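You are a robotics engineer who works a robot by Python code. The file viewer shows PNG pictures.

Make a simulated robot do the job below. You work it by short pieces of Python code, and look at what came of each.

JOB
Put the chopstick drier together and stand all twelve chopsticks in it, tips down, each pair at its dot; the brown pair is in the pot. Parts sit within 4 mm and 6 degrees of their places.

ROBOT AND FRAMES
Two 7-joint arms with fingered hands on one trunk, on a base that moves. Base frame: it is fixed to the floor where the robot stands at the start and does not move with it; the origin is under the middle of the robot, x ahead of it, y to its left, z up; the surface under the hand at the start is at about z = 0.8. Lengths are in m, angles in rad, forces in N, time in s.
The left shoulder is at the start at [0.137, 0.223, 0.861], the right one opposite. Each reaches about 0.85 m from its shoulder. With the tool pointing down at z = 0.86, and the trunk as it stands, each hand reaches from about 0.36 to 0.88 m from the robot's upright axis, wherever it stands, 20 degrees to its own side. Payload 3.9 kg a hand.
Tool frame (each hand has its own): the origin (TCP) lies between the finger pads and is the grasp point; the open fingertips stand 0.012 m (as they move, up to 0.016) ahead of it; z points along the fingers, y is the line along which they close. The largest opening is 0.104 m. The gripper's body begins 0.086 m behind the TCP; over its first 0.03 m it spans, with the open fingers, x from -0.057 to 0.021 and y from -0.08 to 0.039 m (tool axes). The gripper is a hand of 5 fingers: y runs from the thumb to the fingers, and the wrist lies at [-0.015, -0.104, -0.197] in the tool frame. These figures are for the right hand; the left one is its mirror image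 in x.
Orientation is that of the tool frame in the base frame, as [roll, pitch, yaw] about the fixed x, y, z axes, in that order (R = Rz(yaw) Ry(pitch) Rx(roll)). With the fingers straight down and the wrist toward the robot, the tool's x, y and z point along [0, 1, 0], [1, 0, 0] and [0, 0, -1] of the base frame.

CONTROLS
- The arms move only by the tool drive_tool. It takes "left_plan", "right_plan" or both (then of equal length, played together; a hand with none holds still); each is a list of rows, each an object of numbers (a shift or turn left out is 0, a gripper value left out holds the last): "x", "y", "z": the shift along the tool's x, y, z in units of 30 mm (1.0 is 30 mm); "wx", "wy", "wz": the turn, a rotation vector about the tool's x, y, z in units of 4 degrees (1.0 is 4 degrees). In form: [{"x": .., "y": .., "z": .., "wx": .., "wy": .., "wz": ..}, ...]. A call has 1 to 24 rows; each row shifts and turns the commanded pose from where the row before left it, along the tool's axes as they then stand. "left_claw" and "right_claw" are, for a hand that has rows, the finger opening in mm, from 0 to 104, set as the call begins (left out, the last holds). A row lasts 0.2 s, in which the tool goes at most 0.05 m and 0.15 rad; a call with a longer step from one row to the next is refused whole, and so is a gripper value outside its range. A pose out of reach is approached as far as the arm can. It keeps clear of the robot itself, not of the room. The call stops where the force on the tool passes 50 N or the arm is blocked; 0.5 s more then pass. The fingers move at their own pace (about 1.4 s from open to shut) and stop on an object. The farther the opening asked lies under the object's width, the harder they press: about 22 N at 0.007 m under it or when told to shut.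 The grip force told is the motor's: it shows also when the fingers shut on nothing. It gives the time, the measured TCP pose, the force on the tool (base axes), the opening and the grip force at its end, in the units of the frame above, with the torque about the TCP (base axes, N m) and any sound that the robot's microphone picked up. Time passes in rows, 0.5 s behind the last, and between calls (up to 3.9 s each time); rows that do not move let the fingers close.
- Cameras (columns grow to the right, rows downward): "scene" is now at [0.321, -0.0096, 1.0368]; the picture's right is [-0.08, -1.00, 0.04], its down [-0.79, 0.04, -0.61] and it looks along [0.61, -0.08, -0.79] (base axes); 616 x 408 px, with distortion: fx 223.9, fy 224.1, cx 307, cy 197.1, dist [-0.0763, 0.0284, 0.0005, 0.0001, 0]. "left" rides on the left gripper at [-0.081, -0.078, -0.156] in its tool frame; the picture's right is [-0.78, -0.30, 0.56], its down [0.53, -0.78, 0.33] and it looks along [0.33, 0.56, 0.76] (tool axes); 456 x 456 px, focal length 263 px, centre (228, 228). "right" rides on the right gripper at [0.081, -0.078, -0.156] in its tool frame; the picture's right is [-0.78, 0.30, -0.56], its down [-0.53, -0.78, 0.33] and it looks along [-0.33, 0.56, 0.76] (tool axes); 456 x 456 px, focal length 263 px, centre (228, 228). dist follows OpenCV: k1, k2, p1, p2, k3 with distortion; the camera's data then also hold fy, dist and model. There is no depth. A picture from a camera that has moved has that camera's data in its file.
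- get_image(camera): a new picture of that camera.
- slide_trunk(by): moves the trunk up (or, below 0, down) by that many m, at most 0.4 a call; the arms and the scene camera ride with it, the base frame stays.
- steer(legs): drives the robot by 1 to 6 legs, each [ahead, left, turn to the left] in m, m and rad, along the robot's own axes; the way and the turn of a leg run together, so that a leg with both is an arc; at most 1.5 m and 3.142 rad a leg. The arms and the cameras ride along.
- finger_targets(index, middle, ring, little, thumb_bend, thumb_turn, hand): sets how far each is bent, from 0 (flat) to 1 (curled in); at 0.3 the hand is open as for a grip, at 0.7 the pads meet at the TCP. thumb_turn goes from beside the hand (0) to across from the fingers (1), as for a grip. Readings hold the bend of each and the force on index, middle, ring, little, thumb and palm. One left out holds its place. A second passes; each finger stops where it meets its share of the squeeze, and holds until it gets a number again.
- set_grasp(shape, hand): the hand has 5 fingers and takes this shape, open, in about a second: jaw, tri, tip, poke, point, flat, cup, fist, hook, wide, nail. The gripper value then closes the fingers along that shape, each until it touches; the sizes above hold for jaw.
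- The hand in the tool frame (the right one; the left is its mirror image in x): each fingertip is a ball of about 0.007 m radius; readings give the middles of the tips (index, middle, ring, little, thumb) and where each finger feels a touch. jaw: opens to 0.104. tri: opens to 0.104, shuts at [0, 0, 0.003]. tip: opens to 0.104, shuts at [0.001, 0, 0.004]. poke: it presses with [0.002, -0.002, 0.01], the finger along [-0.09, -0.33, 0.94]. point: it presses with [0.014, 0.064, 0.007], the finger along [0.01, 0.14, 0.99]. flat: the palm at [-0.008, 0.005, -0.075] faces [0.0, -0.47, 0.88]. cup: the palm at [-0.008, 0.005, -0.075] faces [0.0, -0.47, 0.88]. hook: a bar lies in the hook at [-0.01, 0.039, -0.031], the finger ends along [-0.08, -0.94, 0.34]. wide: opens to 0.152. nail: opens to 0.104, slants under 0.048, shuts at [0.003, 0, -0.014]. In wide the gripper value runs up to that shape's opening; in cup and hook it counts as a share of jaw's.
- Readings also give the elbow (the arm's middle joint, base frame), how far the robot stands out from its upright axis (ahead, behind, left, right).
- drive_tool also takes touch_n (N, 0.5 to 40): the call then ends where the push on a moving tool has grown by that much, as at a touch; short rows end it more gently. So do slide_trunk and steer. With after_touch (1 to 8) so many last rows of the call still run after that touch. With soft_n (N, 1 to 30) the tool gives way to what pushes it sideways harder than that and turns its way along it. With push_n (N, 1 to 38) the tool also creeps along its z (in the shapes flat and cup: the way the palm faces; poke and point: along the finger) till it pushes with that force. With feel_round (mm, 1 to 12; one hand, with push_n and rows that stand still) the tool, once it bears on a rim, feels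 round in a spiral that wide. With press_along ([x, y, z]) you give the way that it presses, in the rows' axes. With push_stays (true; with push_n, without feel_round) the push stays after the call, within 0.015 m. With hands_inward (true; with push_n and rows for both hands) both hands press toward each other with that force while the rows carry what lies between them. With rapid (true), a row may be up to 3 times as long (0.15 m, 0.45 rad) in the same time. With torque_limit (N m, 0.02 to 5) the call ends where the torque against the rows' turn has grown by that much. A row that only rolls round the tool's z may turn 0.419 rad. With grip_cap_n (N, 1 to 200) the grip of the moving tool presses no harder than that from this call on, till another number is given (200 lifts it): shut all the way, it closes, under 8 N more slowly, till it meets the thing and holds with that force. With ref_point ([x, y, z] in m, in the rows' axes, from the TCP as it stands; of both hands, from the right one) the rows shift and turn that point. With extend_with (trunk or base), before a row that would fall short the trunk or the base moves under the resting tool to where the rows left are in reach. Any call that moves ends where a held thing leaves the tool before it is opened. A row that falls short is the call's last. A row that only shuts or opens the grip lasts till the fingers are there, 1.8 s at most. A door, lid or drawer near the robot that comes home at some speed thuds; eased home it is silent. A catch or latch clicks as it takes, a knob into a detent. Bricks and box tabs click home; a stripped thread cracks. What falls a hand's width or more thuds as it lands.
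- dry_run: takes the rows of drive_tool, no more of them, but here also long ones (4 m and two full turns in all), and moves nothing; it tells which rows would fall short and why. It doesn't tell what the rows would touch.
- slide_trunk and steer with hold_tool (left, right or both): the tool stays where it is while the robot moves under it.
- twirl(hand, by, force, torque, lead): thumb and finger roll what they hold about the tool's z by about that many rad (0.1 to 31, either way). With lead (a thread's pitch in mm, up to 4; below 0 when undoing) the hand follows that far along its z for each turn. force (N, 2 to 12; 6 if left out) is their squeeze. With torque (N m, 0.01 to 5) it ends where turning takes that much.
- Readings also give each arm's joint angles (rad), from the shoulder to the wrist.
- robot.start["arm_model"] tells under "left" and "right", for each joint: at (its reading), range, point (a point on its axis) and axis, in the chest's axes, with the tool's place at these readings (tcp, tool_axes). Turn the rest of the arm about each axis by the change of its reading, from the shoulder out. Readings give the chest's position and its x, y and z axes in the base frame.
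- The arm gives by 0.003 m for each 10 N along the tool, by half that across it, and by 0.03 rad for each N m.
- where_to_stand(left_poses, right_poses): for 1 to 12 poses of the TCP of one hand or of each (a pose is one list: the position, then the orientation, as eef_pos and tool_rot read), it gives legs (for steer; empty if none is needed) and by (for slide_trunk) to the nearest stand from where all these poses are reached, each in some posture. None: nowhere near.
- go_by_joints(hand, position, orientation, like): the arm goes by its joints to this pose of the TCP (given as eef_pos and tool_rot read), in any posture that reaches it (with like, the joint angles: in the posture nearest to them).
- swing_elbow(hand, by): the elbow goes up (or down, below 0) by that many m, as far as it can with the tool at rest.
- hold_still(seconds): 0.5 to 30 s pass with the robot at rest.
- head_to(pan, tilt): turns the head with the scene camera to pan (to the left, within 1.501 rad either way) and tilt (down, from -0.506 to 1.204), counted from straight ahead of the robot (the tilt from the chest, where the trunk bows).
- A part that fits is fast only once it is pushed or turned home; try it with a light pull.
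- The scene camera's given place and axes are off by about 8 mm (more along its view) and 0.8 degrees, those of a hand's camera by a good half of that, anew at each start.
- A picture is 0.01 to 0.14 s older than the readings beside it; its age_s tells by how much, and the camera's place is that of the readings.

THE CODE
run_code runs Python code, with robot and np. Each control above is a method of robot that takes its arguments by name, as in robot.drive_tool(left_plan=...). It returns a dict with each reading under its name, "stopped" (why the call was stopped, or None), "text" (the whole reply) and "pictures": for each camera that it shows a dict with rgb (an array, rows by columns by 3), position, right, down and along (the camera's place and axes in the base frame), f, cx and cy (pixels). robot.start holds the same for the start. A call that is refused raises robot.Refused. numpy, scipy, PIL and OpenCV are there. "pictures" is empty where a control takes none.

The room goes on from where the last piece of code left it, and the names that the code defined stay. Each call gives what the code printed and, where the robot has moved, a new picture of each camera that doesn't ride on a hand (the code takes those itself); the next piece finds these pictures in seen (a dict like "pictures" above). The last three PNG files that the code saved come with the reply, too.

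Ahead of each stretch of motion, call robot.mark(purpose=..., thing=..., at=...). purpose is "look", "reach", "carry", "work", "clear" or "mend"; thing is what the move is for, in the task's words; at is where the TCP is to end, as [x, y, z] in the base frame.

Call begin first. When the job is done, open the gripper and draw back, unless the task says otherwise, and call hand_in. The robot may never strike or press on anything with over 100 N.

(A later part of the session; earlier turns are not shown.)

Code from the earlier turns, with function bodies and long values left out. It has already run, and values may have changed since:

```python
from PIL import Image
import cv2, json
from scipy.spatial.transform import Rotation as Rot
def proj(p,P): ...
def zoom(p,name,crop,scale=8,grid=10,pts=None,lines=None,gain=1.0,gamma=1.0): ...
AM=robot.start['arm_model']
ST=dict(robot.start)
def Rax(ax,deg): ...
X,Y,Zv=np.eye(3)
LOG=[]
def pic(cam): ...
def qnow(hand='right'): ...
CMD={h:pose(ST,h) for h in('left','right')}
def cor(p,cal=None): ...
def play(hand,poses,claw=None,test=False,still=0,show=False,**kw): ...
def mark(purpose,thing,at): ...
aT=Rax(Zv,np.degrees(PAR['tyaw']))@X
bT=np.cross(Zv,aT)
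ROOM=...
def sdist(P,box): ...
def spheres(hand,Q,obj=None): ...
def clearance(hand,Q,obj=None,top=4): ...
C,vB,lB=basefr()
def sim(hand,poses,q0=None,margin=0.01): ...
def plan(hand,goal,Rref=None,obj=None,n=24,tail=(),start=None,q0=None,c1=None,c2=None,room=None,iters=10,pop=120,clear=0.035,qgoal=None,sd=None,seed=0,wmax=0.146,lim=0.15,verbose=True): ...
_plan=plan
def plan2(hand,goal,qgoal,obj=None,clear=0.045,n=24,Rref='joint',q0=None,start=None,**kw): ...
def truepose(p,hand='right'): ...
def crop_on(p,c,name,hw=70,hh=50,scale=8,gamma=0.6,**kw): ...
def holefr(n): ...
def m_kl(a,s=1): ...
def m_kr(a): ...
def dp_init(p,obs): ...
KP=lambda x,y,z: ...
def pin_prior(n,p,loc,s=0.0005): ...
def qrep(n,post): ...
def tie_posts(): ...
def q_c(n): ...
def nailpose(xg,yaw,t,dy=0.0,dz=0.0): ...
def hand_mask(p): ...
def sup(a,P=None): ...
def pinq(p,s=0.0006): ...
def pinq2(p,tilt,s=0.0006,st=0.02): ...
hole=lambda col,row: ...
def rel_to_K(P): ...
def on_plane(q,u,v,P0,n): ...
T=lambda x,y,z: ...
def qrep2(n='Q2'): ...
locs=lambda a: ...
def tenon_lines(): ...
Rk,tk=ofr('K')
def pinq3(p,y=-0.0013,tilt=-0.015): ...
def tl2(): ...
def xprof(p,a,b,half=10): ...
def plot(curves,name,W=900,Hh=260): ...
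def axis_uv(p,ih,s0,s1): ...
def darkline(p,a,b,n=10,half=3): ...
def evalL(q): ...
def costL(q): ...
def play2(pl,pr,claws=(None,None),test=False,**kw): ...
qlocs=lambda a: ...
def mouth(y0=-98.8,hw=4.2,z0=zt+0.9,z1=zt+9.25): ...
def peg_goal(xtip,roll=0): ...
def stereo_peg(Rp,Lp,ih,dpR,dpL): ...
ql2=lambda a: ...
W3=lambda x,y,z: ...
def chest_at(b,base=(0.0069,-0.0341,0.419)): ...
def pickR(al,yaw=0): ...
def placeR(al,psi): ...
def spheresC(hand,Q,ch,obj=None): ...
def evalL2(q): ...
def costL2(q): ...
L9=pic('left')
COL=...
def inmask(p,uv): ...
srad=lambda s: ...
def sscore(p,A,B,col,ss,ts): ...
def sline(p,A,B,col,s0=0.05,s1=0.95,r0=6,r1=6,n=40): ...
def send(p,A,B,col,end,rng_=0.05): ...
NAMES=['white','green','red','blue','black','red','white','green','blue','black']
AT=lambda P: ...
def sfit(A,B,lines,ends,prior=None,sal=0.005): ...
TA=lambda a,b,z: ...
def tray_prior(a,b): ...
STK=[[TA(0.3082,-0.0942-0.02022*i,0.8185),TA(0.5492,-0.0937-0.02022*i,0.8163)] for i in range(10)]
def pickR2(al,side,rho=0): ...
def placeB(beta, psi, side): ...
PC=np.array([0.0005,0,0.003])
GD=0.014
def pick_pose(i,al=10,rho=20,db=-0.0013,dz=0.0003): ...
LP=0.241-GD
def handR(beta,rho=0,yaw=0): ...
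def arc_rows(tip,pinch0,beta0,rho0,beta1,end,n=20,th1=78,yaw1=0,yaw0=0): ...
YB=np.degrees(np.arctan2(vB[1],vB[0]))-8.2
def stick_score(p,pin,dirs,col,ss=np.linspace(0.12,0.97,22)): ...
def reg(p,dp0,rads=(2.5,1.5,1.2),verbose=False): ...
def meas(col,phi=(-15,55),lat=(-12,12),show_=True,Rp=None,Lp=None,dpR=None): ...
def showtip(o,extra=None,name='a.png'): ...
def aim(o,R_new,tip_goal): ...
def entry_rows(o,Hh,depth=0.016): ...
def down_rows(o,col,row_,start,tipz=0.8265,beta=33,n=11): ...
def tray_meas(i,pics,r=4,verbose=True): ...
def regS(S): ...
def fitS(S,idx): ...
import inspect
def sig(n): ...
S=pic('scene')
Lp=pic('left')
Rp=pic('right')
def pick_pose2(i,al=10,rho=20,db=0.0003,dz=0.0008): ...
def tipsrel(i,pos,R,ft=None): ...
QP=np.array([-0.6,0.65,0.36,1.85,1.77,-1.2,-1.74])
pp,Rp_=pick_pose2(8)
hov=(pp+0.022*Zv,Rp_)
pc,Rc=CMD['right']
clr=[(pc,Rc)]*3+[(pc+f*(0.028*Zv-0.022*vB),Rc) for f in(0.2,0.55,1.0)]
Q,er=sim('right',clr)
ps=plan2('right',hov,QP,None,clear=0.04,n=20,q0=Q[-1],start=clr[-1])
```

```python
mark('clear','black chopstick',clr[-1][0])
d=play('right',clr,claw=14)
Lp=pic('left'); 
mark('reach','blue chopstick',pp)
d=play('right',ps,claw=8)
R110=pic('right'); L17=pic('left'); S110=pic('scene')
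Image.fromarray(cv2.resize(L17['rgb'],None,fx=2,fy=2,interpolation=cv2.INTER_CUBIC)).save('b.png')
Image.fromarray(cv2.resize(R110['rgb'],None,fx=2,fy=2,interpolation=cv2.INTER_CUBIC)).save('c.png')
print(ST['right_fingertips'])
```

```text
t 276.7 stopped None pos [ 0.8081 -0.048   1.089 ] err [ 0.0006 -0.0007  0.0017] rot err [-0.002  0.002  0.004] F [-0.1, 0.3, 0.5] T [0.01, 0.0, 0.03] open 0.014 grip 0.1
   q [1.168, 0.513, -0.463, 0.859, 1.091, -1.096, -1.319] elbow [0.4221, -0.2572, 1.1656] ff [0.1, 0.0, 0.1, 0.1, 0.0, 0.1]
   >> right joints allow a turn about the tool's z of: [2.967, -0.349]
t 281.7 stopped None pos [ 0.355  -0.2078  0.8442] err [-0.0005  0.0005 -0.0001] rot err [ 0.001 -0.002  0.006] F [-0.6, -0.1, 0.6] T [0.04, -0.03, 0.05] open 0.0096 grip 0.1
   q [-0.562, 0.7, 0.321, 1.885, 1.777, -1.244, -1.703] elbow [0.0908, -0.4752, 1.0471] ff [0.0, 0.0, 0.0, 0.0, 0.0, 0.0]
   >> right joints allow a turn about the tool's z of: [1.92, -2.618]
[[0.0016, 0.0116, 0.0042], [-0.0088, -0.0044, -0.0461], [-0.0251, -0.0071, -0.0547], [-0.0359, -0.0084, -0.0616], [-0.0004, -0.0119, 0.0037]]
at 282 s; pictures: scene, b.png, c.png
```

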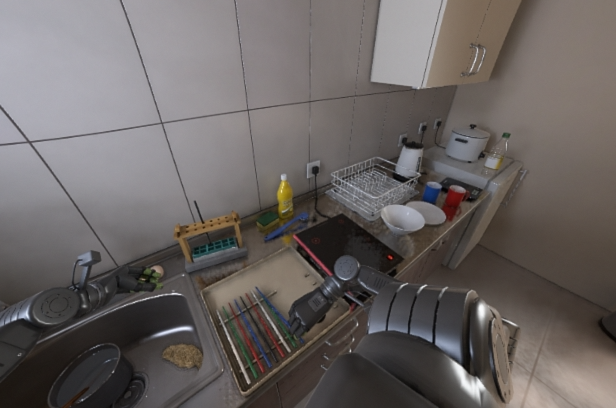

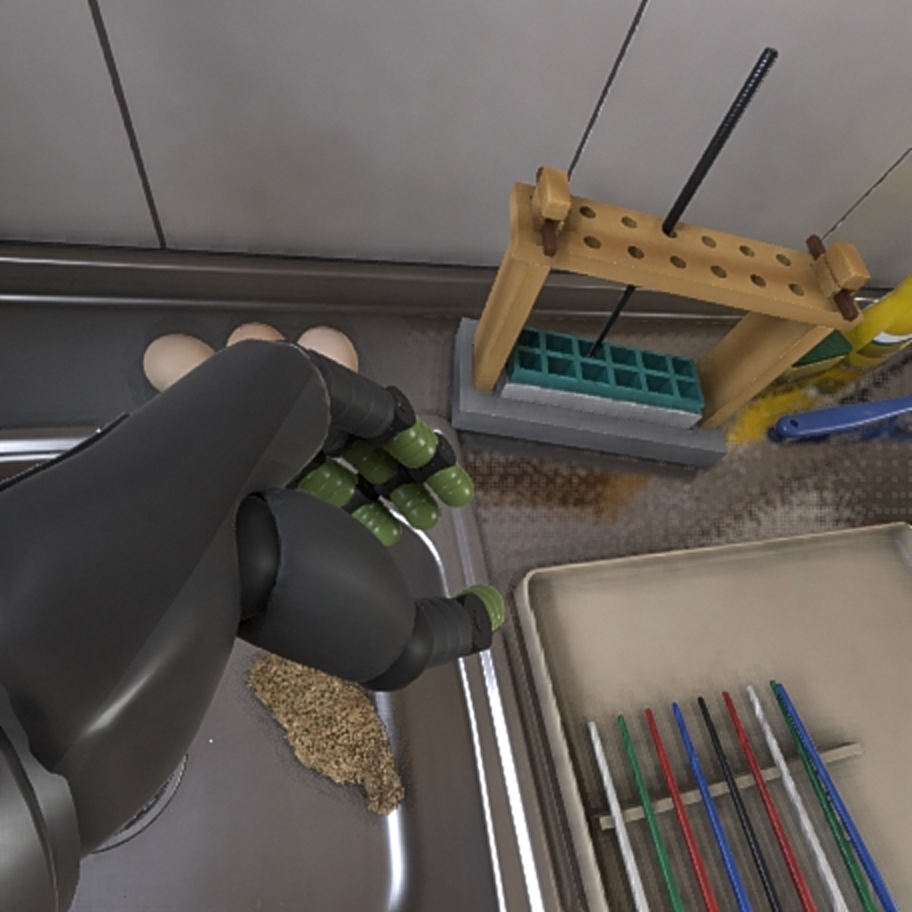

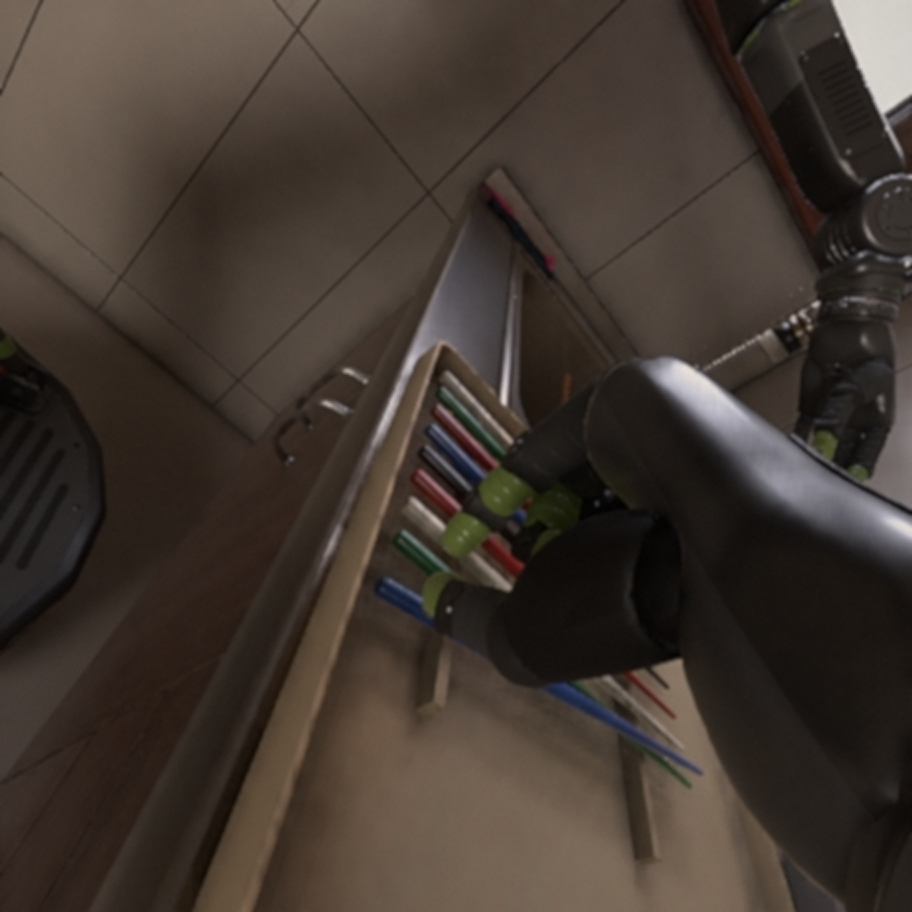

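```python
def ovl(p,ids,name,c,hw=45,hh=45,scale=11,extra=None):
    ls=[];pts=[]
    for i in ids:
        A,B=STK[i]; e=(B-A)/np.linalg.norm(B-A); lf=np.cross(Zv,e); lf/=np.linalg.norm(lf); up=np.cross(e,lf)
        cs=[A+0.0035*(a*lf+b*up) for a,b in((1,1),(-1,1),(-1,-1),(1,-1))]
        ls+=[(cs[k],cs[(k+1)%4]) for k in range(4)]+[(cs[k],cs[k]+0.03*e) for k in(0,1,2)]
    crop_on(p,c,name,hw=hw,hh=hh,scale=scale,lines=ls,pts=extra)
ovl(R110,[4,5,6,7,8],'a.png',STK[7][0]+0.01*aT)
crop_on(R110,STK[7][0]+0.01*aT,'b.png',hw=45,hh=45,scale=11)
```

```text
at 282 s; pictures: a.png, b.png
```

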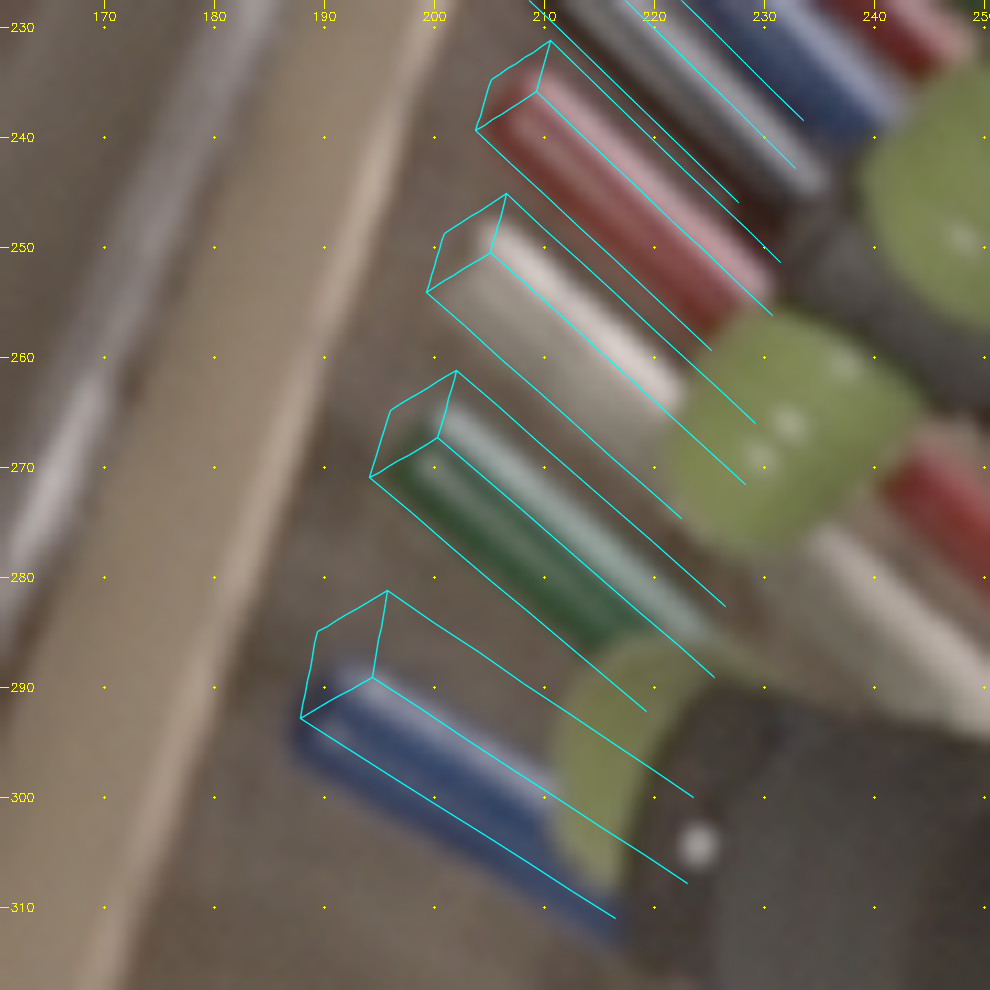

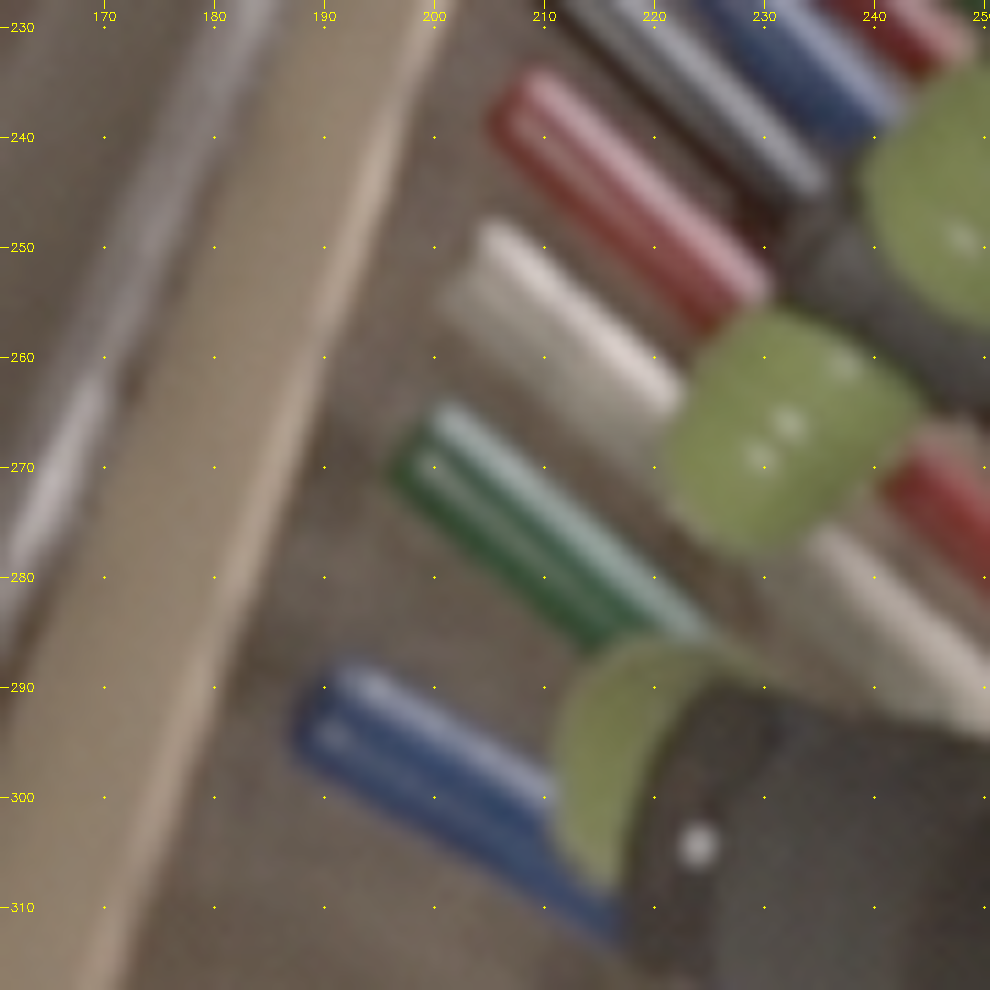

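```python
from scipy.ndimage import map_coordinates,gaussian_filter1d
def prof(p,i,s=(0.004,0.016),lat=0.008):
    A,B=STK[i]; e=(B-A)/np.linalg.norm(B-A); lf=np.cross(Zv,e); lf/=np.linalg.norm(lf)
    q=cor(p); v=A+0.01*e-np.array(q['position']); v/=np.linalg.norm(v); n=np.cross(v,e); n/=np.linalg.norm(n); n*=np.sign(n@lf)
    ts=np.arange(-lat,lat+1e-9,0.0001); ss=np.linspace(*s,12)
    P=A+ss[:,None,None]*e+ts[None,:,None]*n; uv=proj(q,P.reshape(-1,3))
    im=(p['rgb'].astype(float)/255)**0.6*255
    I=np.stack([map_coordinates(im[...,c],[uv[:,1],uv[:,0]],order=3).reshape(len(ss),-1).mean(0) for c in range(3)],1)
    return ts,I,n,lf
def endfit(p,i,rng=0.004,w=0.0039,s=(0.004,0.016),apply=True):
    ts,I,n,lf=prof(p,i,s,lat=0.011); g=np.linalg.norm(gaussian_filter1d(I,2,axis=0,order=1),axis=1); best=[]
    for c in np.arange(-rng,rng,0.0001):
        for ww in np.arange(w-0.0004,w+0.0005,0.0001):
            best.append((np.sqrt(np.interp(c-ww,ts,g))+np.sqrt(np.interp(c+ww,ts,g)),c,ww))
    sc,c,ww=max(best); dl=c/(n@lf)
    print(i,NAMES[i],'perp %.1f half width %.1f -> left %.1f mm'%(c*1e3,ww*1e3,dl*1e3),'score %.1f'%sc)
    if apply: STK[i][0]=STK[i][0]+dl*lf*1.04
    return dl
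STK[8][0]=TA(0.3081,-0.2602,0.8177)
for i in(5,6,7,8): endfit(R110,i,rng=0.0025,apply=False)
ovl(R110,[5,6,7,8],'a.png',STK[7][0]+0.01*aT)
pos,R=truepose(R110); print(pos-CMD['right'][0],Rot.from_matrix(R@CMD['right'][1].T).as_rotvec()); print(tipsrel(8,pos,R))
```

```text
5 red perp -0.8 half width 3.9 -> left -1.4 mm score 4.4
6 white perp -0.9 half width 4.3 -> left -1.5 mm score 5.0
7 green perp -0.7 half width 3.9 -> left -1.1 mm score 4.5
8 blue perp -1.0 half width 3.7 -> left -1.3 mm score 4.4
[-0.0019 -0.0003  0.0006] [ 0.0008 -0.0037  0.0033]
[[11.9 14.3 26.9]
 [13.6 -8.1 19.6]]
at 282 s; pictures: a.png
```

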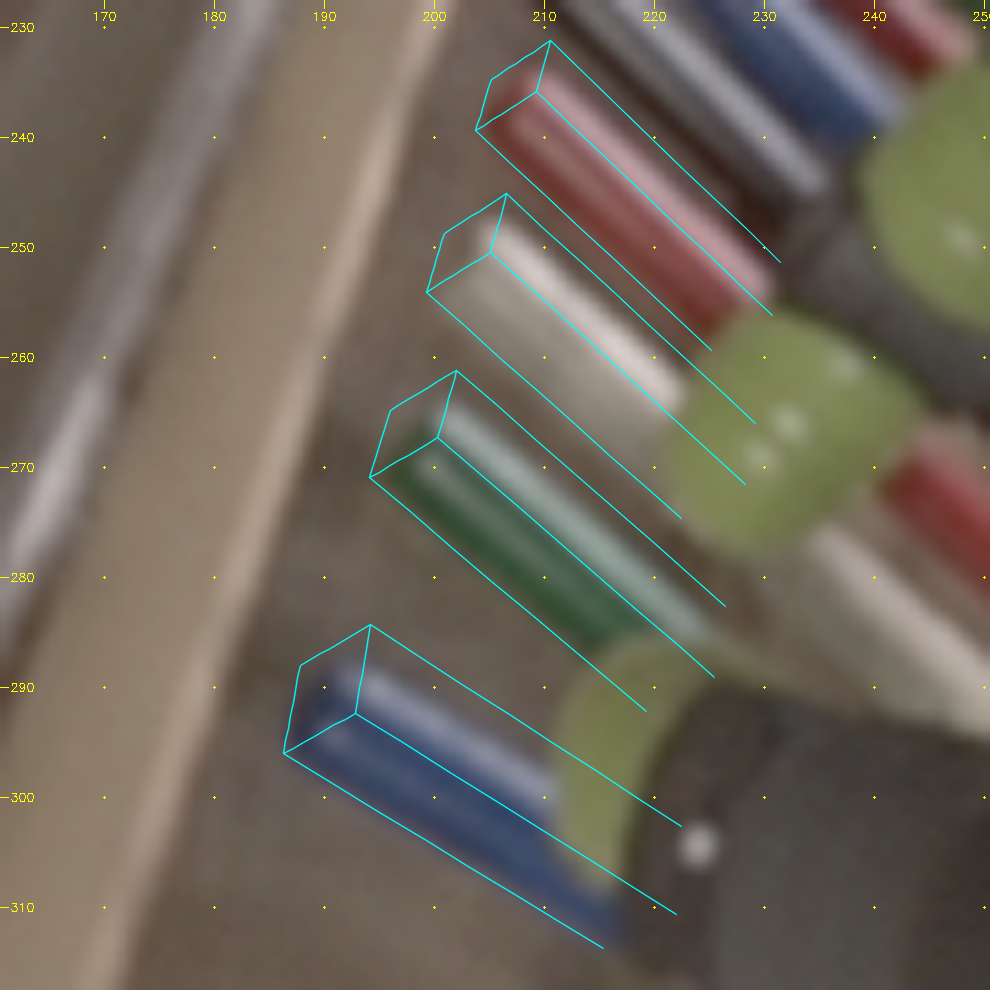

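```python
def desc_rows(i,Rp,lat=9.8,h=3.8,along=14,com=(0,0,0)):
    """com: extra offset (along,left,up, mm) of the true hand against the picture's pose"""
    pos,R=truepose(Rp); t=tipsrel(i,pos,R)+np.array(com); A,B=STK[i]; e=(B-A)/np.linalg.norm(B-A); lf=np.cross(Zv,e); lf/=np.linalg.norm(lf); up=np.cross(e,lf)
    dl=(np.array([along,lat,h])-t[0]); pc,Rc=CMD['right']; D=(dl[0]*e+dl[1]*lf+dl[2]*up)/1e3; g=pc+D
    print('shift',dl.round(1),'thumb then',(t[1]+dl).round(1))
    Dh=D*[1,1,0]; H=-D[2]
    return [(pc+f*Dh+(hh-H)*Zv,Rc) for f,hh in((0.6,0.75*H),(1,0.011),(1,0.0055),(1,0.0017),(1,0))]
def seg_clear(P0,P1,room,skip=('counter','counter2','wall')):
    s=np.linspace(0,1,25)[:,None]; P=P0+s*(P1-P0); 
    return min((float(sdist(P[None],b).min()),k) for k,b in room.items() if k not in skip)
def stand_box(col,row_):
    h=hole(col,row_); return (Rk.copy() if np.shape(Rk)==(3,3) else np.eye(3),np.r_[h[:2],1.015],np.array([0.008,0.008,0.05]))
def sm(f): f=np.clip(f,0,1); return f*f*(3-2*f)
def carry_rows(i,col,row_,bmid=56,bfin=38,n=24,roll=3,front=0.04,above=0.024,al=10,rho=20,phi0=29,start=None,verbose=True,fpk=0.8,yawf=None):
    p0,R0_=start or CMD['right']; pin0=p0+R0_@PC; A,B=STK[i]; yaw0=np.degrees(np.arctan2((B-A)@bT,(B-A)@aT)); tip=B.copy(); tip[2]=0.807; yawf=YB if yawf is None else yawf
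    h=tip-pin0; h[2]=0; hd=np.linalg.norm(h); h/=hd; L=np.linalg.norm(tip-pin0); th0=np.degrees(np.arccos(hd/L))
    P=[tip-L*np.cos(t)*h+L*np.sin(t)*Zv for t in np.radians(np.linspace(th0,56,30))]
    phif=np.radians(phi0-(bmid-bfin)); tg=hole(col,row_)-front*vB+above*Zv
    end=tg-LP*(np.sin(phif)*vB-np.cos(phif)*Zv)+np.radians(4-roll)*LP*lB
    t0=P[-1]-P[-2]; t0/=np.linalg.norm(t0); A_=P[-1]; D=np.linalg.norm(end-A_); c1=A_+t0*D*0.2+Zv*D*0.15; c2=end-(0.6*vB+0.4*(end-A_)*[1,1,0]/np.linalg.norm((end-A_)[:2]))*D*0.45
    P+=[(1-s)**3*A_+3*(1-s)**2*s*c1+3*(1-s)*s*s*c2+s**3*end for s in np.linspace(0,1,40)[1:]]
    P=np.array(P); cs=np.r_[0,np.cumsum(np.linalg.norm(np.diff(P,axis=0),axis=1))]
    wt=np.ones(n); wt[:5]=[0.06,0.2,0.4,0.6,0.8]; wt[-5:]=[0.85,0.7,0.55,0.35,0.12]; s=np.cumsum(wt)/wt.sum()*cs[-1]; out=[]; bs=[]
    for k,x in enumerate(s):
        pc=np.array([np.interp(x,cs,P[:,j]) for j in range(3)]); f=x/cs[-1]
        b=al+(bmid-al)*sm((f-0.12)/(fpk-0.12))+(bfin-bmid)*sm((f-fpk)/(1-fpk)*0.9+0.1*((f-fpk)/(1-fpk))**4 if f>fpk else 0)
        g=sm((f-0.3)/0.6); R=Rax(vB,roll*g)@handR(b,rho*(1-sm((k-0.5)/6)),yaw0+(yawf-yaw0)*g); out.append((pc-R@PC,R)); bs.append(b)
    if verbose:
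        for pm in(22,29,42):
            ph=90; w=[]; bp=al
            for (p,R),b in zip(out,bs):
                pc=p+R@PC; ph=min(ph+b-bp,pm); bp=b; ph=max(ph,np.degrees(np.arccos(np.clip((pc[2]-0.807)/LP,-1,1))))
                yh=R[:,1]; fw=np.cross(yh,Zv); fw/=np.linalg.norm(fw); dn=np.cross(yh,fw); T=pc+LP*(np.sin(np.radians(ph))*fw+np.cos(np.radians(ph))*dn*np.sign(-dn[2]))-0.015*yh
                w.append((seg_clear(pc,T,ROOM),T))
            print('phimax',pm,'end phi %.0f'%ph,'tip K',rel_to_K(T),'min clear',min(x[0] for x in w))
        Q,er=sim('right',out); rg=np.array(AM['right']['range'])
        dw=max(np.linalg.norm(Rot.from_matrix(a[1].T@b[1]).as_rotvec()) for a,b in zip([(p0,R0_)]+out,out)); dp=max(np.linalg.norm(a[0]-b[0]) for a,b in zip([(p0,R0_)]+out,out))
        print('err %.4f margin %.2f dq %.2f dw %.3f dp %.3f'%(er.max(),np.minimum(Q-rg[:,0],rg[:,1]-Q).min(),np.abs(np.diff(Q,axis=0)).max(),dw,dp),'q end',Q[-1].round(2),'j6 max %.2f'%Q[:,5].max(),'beta',np.round(bs).astype(int).tolist())
        carry_rows.Q=Q
    return out
print(Rk)
ROOM['s2b']=stand_box(2,1)
ds=desc_rows(8,R110,lat=11.0,h=3.5,com=(-1,0.65,0.6))
cr=carry_rows(8,0,1,bmid=58,bfin=42,start=ds[-1])
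print(carry_rows.Q[::3].round(2)); print(np.array([p for p,_ in cr])[::2].round(3)); print(clearance('right',carry_rows.Q[4:]))
```

```text
[[ 0.9969  0.0781 -0.0046]
 [-0.0781  0.9969 -0.0032]
 [ 0.0044  0.0036  1.    ]]
shift [  3.1  -4.  -24. ] thumb then [ 15.7 -11.4  -3.8]
phimax 22 end phi 6 tip K [-53.1  71.4  25.5] min clear (0.03228921053687093, 'plate')
phimax 29 end phi 13 tip K [-25.7  71.1  30. ] min clear (0.022403371375179507, 'postL')
phimax 42 end phi 26 tip K [22.8 70.2 47. ] min clear (0.023221684835418175, 's2b')
err 0.0000 margin 0.24 dq 0.19 dw 0.107 dp 0.035 q end [ 1.24  0.5  -0.53  1.28  0.89 -1.28 -0.92] j6 max -1.04 beta [10, 10, 10, 10, 10, 11, 13, 16, 20, 26, 31, 37, 42, 47, 52, 55, 57, 58, 55, 50, 46, 43, 42, 42]
[[-0.51  0.69  0.27  1.79  1.77 -1.25 -1.76]
 [-0.55  0.79  0.31  1.99  1.67 -1.21 -1.53]
 [-0.4   1.02  0.31  2.18  1.55 -1.24 -1.15]
 [-0.18  1.11  0.29  2.18  1.54 -1.19 -1.11]
 [ 0.14  1.16  0.07  2.26  1.28 -1.04 -0.86]
 [ 0.64  0.94 -0.32  2.21  0.84 -1.17 -0.67]
 [ 0.96  0.68 -0.49  1.87  0.71 -1.27 -0.72]
 [ 1.2   0.53 -0.53  1.39  0.87 -1.29 -0.87]]
[[ 0.36  -0.211  0.822]
 [ 0.362 -0.21   0.843]
 [ 0.374 -0.207  0.89 ]
 [ 0.407 -0.198  0.95 ]
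 [ 0.455 -0.185  0.997]
 [ 0.488 -0.164  1.053]
 [ 0.52  -0.13   1.103]
 [ 0.555 -0.089  1.146]
 [ 0.599 -0.047  1.18 ]
 [ 0.653 -0.011  1.203]
 [ 0.702  0.01   1.212]
 [ 0.732  0.018  1.214]]
[(0.049, 'counter', 'hand0', 0), (0.153, 'cooker', 'hand5', 0), (0.155, 'rimR', 'hand5', 0), (0.16, 'wall', 'hand3', 19)]
at 282 s; pictures: none, as the robot has not moved
```

```python
d=play('right',ds,touch_n=2.5)
R111=pic('right'); L18=pic('left')
pos,R=truepose(R111); print(tipsrel(8,pos,R),d.get('right_touch'))
ovl(R111,[6,7,8],'a.png',STK[8][0]+0.012*aT,hw=50,hh=45,scale=10)
crop_on(L18,STK[7][1]-0.03*aT,'b.png',hw=50,hh=50,scale=8)
play('right',cr,test=True)
```

```text
t 283.1 stopped None pos [ 0.3601 -0.2117  0.8209] err [ 0.0003 -0.0005  0.0006] rot err [ 0.003 -0.002  0.003] F [-0.2, 0.0, 0.9] T [-0.04, -0.04, -0.03] open 0.0096 grip 0.0
   q [-0.518, 0.682, 0.278, 1.796, 1.77, -1.248, -1.77] elbow [0.0993, -0.4686, 1.0367] ff [0.1, 0.1, 0.0, 0.1, 1.3, 0.0]
   >> right joints allow a turn about the tool's z of: [1.92, -3.491]
[[ 16.2   9.7   4.2]
 [ 18.1 -11.3  -2.8]] [None, None, None, None, [0.0029, -0.0139, 0.0126]]
24 rows: every row is in reach
at 283 s; pictures: scene, a.png, b.png
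```

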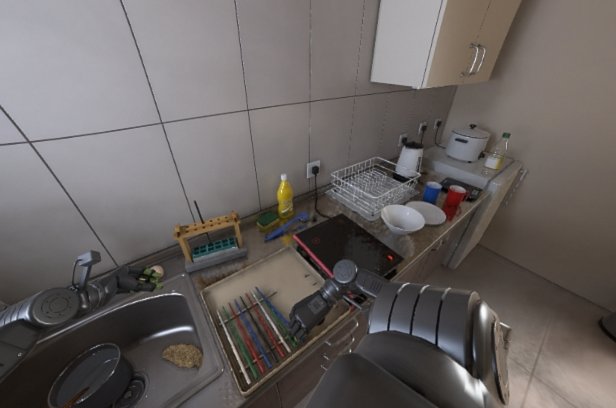

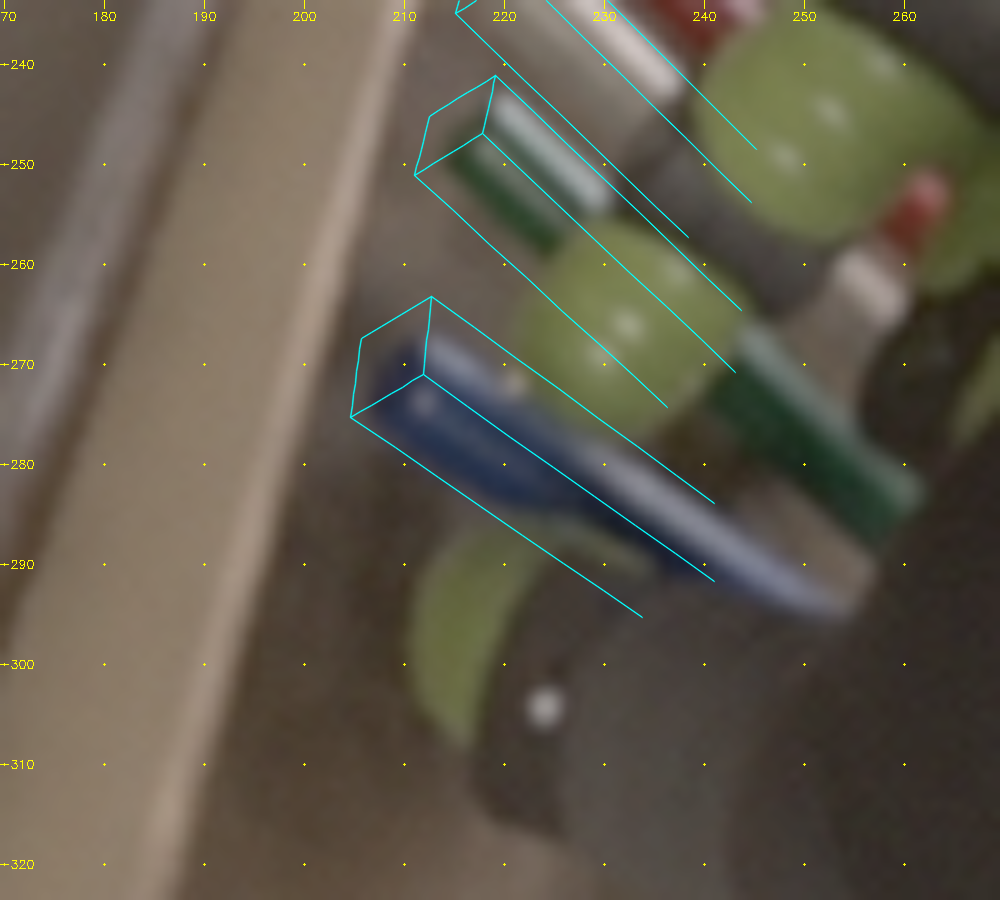

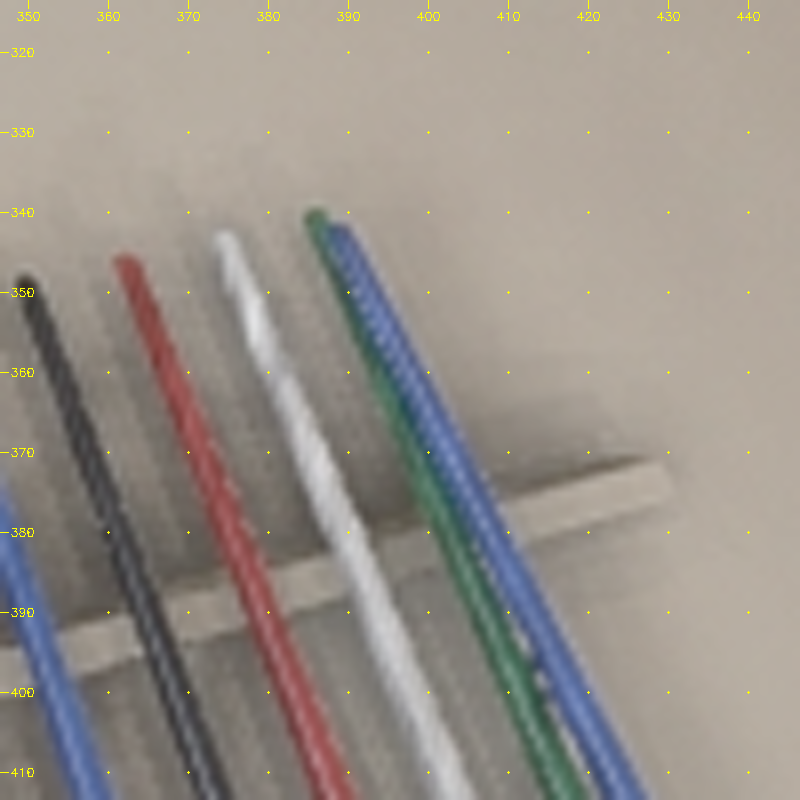

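```python
pc,Rc=CMD['right']
d=play('right',[(pc+0.0007*Zv,Rc)],claw=0,still=4,grip_cap_n=3)
R112=pic('right'); pos,R=truepose(R112); print(ST['right_fingertips'][0],ST['right_fingertips'][4],tipsrel(8,pos,R),d.get('right_touch'))
ovl(R112,[7,8],'a.png',STK[8][0]+0.012*aT,hw=50,hh=45,scale=10)
```

```text
t 284.2 stopped None pos [ 0.3599 -0.2116  0.8209] err [ 0.0001 -0.0004 -0.0001] rot err [ 0.001 -0.002  0.004] F [-0.3, -0.2, 0.2] T [-0.01, 0.01, 0.03] open 0.0013 grip 3.0
   q [-0.52, 0.682, 0.278, 1.798, 1.768, -1.248, -1.77] elbow [0.0987, -0.4671, 1.0383] ff [3.5, 0.0, 0.0, 0.0, 3.5, 0.0]
   >> right joints allow a turn about the tool's z of: [1.92, -3.491]
[0.0015, 0.0091, 0.0044] [-0.0001, -0.009, 0.0027] [[ 16.1   7.5   3.2]
 [ 17.2 -10.1  -1.1]] [[0.0012, 0.0038, 0.0041], None, None, None, [0.0005, -0.0032, 0.0041]]
at 284 s; pictures: scene, a.png
```

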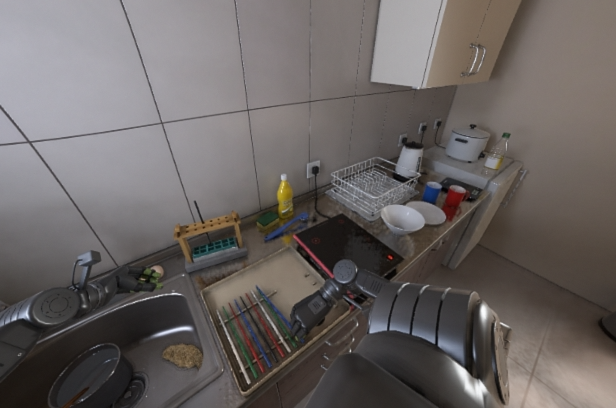

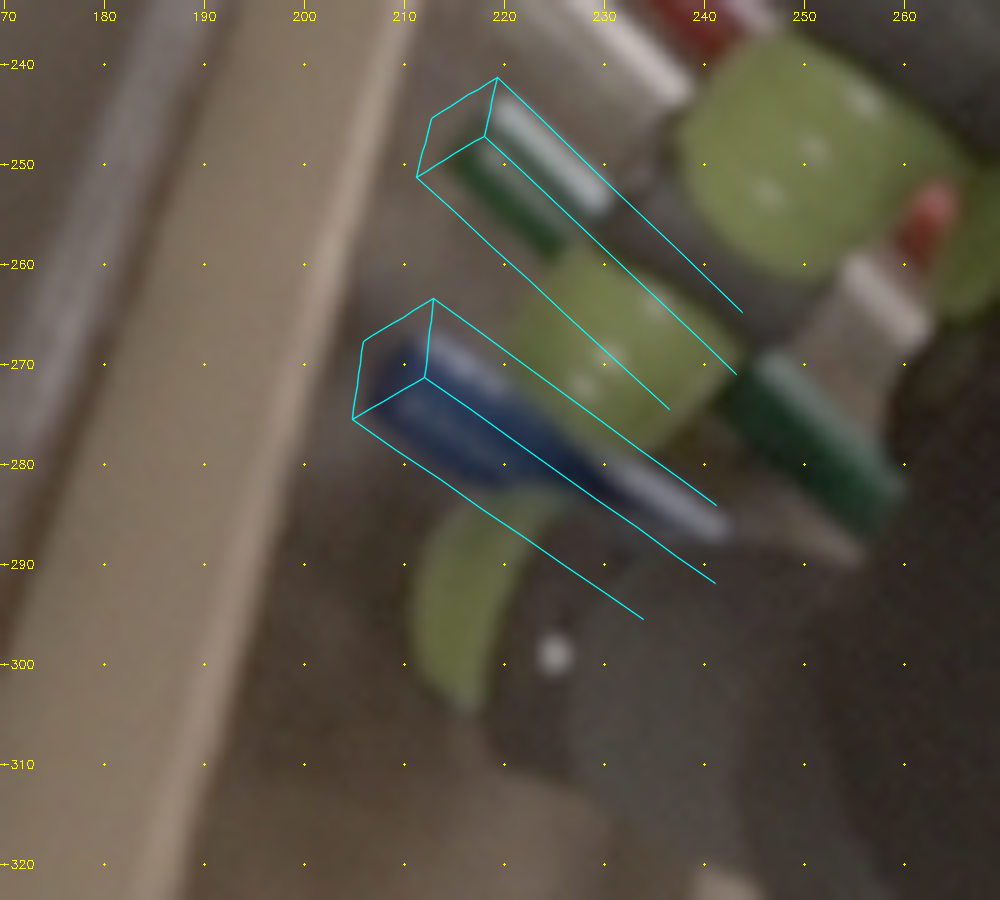

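```python
cr=carry_rows(8,0,1,bmid=58,bfin=42,verbose=False)
mark('carry','blue chopstick',hole(0,1)+[0,0,0.094])
d=play('right',cr,grip_cap_n=1.3)
print(ST['right_fingertips'][0],ST['right_fingertips'][4],d.get('right_touch'))
o=meas('blue',phi=(-10,45))
Image.fromarray(cv2.resize(o['Lp']['rgb'],None,fx=2,fy=2,interpolation=cv2.INTER_CUBIC)).save('b.png')
Image.fromarray(cv2.resize(o['Rp']['rgb'],None,fx=2,fy=2,interpolation=cv2.INTER_CUBIC)).save('c.png')
```

```text
t 290.1 stopped None pos [0.7361 0.0174 1.2141] err [-0.     -0.0011  0.    ] rot err [ 0.001 -0.002 -0.001] F [0.4, -0.1, -0.5] T [-0.01, -0.02, 0.01] open 0.0027 grip 1.4
   q [1.232, 0.497, -0.51, 1.314, 0.873, -1.295, -0.916] elbow [0.4271, -0.248, 1.1785] ff [1.9, 0.0, 0.0, 0.1, 1.8, 0.0]
   >> right joints allow a turn about the tool's z of: [3.316, -1.222]
[0.0015, 0.0091, 0.0044] [-0.0006, -0.0096, 0.003] [[-0.0002, 0.0036, 0.0041], None, None, None, [-0.0006, -0.0029, 0.0031]]
tip K [10.4 69.7 37.4] phi 22.8 lat -1.5 gd 14.5 ih tip [ 76.1 -16.6 216.5] scores 156.0 92.0 ends [('r', 0.7), ('l', -1.0)] res 0.6 dpR [ 1.4  0.2  1.2  1.3 -3.2 -0.1]
at 290 s; pictures: scene, a.png, b.png, c.png
```

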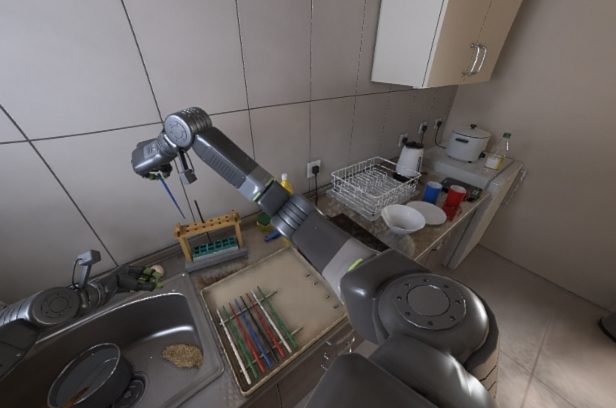

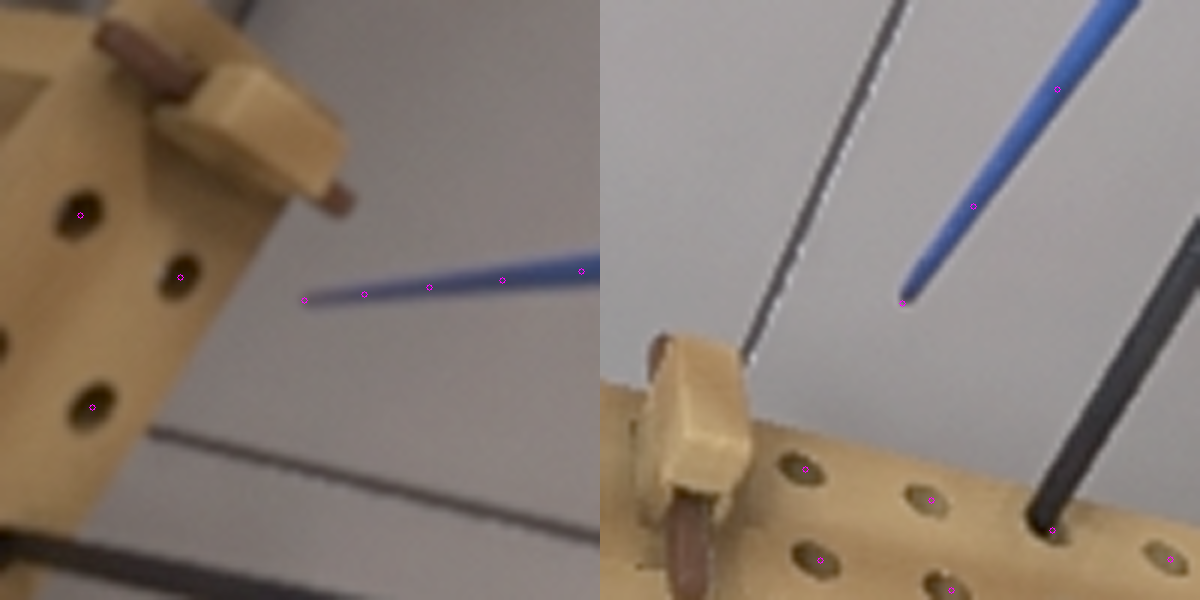

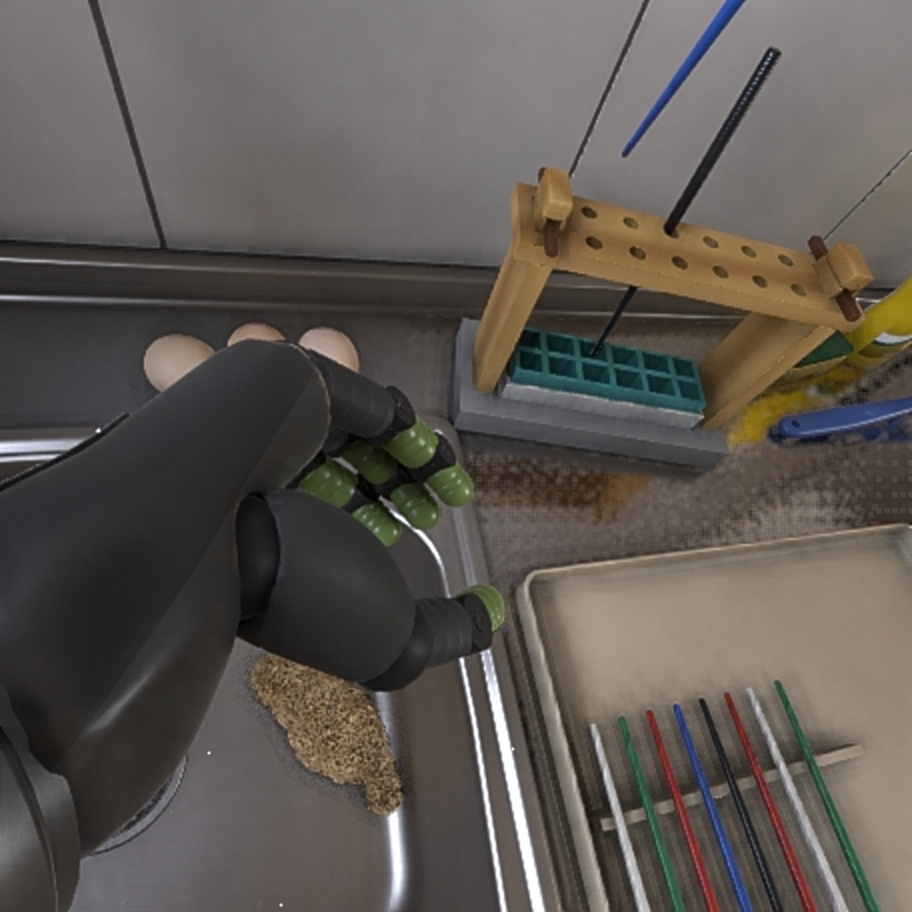

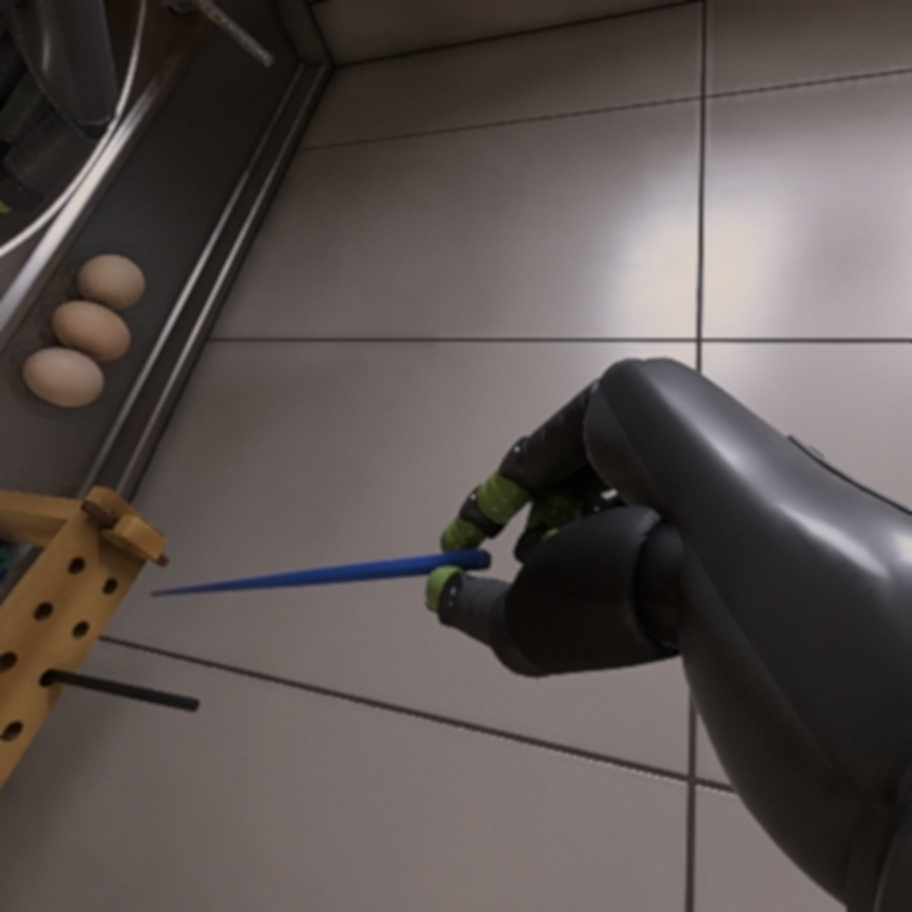

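```python
CMD0=CMD['right']; er_=entry_rows(o,hole(0,1),depth=0.014)
dn=down_rows(o,0,1,er_[-1],tipz=0.8265,beta=42)
Q,e_=sim('right',er_+dn); print(e_.max(),Q[-1].round(2)); print(np.array([p for p,_ in er_+dn]).round(3))
play('right',er_+dn,test=True)
d=play('right',er_,touch_n=2.0)
def look(col,row_,hw=45,name='a.png',dz=0.0):
    Rp=pic('right'); Lp=pic('left'); Lp['dp']=L9['dp'].copy(); ims=[]
    for p in(Rp,Lp):
        uv=proj(cor(p),hole(col,row_)+dz*Zv)[0]; u,v=int(np.clip(uv[0],hw,456-hw)),int(np.clip(uv[1],hw,456-hw))
        ims.append(zoom(cor(p),None,(u-hw,v-hw,u+hw,v+hw),max(2,600//(2*hw)),grid=0,gamma=0.7))
    Image.fromarray(np.hstack(ims)).save(name); return Rp,Lp
_=look(0,1)
```

```text
8.565922255246359e-13 [ 1.19  0.36 -0.47  0.66  1.02 -0.85 -1.44]
[[0.733 0.019 1.209]
 [0.732 0.02  1.196]
 [0.737 0.02  1.181]
 [0.738 0.019 1.178]
 [0.74  0.019 1.173]
 [0.744 0.018 1.163]
 [0.766 0.016 1.155]
 [0.791 0.013 1.143]
 [0.811 0.01  1.131]
 [0.824 0.009 1.119]
 [0.832 0.008 1.108]
 [0.833 0.008 1.096]
 [0.833 0.008 1.084]
 [0.833 0.008 1.072]
 [0.833 0.008 1.063]
 [0.833 0.008 1.057]
 [0.833 0.008 1.055]]
17 rows: every row is in reach
t 292.8 stopped None pos [0.7443 0.019  1.161 ] err [ 0.0003  0.0006 -0.0018] rot err [ 0.001 -0.002 -0.001] F [-0.7, -0.3, 0.3] T [-0.01, 0.01, -0.01] open 0.0032 grip 1.4
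   q [1.129, 0.506, -0.513, 1.314, 0.859, -1.197, -0.942] elbow [0.4193, -0.2535, 1.1528] ff [2.0, 0.1, 0.0, 0.1, 2.0, 0.1]
   >> right joints allow a turn about the tool's z of: [3.316, -1.222]
at 293 s; pictures: scene, a.png
```

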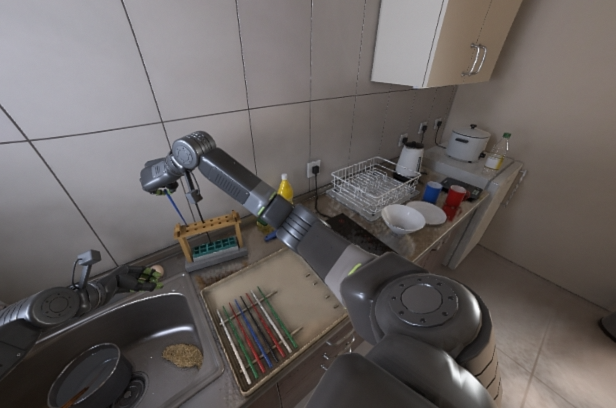

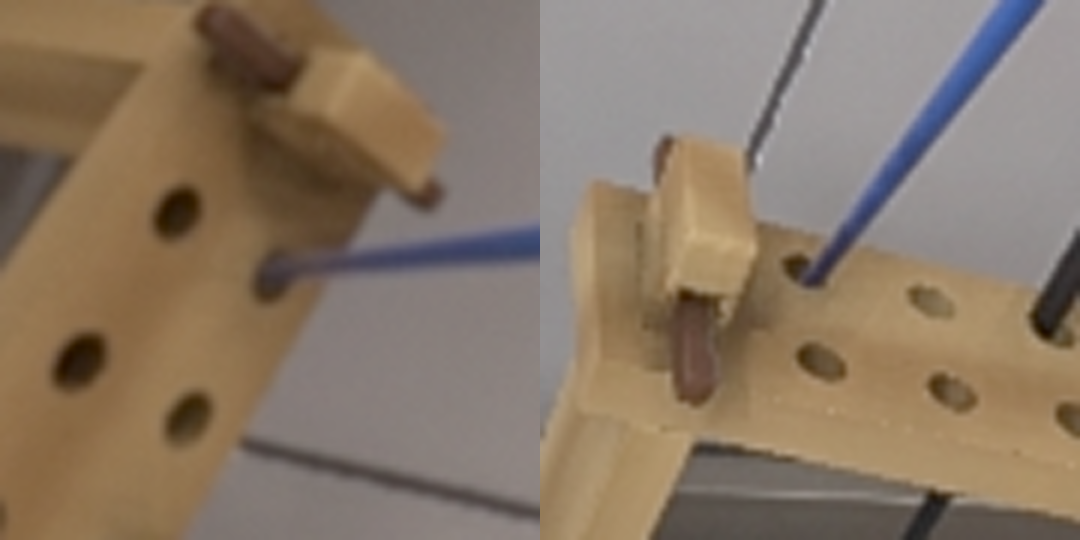

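```python
d=play('right',dn)
Rp,Lp=look(0,1,hw=100,dz=-0.04)
print(ST['right_fingertips'][0],ST['right_fingertips'][4],d.get('right_touch'))
```

```text
t 295.3 stopped None pos [0.8339 0.0081 1.0544] err [ 0.001   0.0005 -0.0003] rot err [-0.001 -0.     0.001] F [0.3, 0.5, -0.2] T [-0.01, 0.01, 0.02] open 0.0033 grip 1.2
   q [1.176, 0.365, -0.466, 0.686, 1.011, -0.864, -1.431] elbow [0.4199, -0.2066, 1.1593] ff [2.1, 0.1, 0.1, 0.0, 1.9, 0.0]
   >> right joints allow a turn about the tool's z of: [2.443, -0.175]
[0.0015, 0.0091, 0.0044] [-0.0001, -0.0101, 0.0032] [[0.0007, 0.0043, 0.0039], None, None, None, [-0.0003, -0.0029, 0.0025]]
at 295 s; pictures: scene, a.png
```

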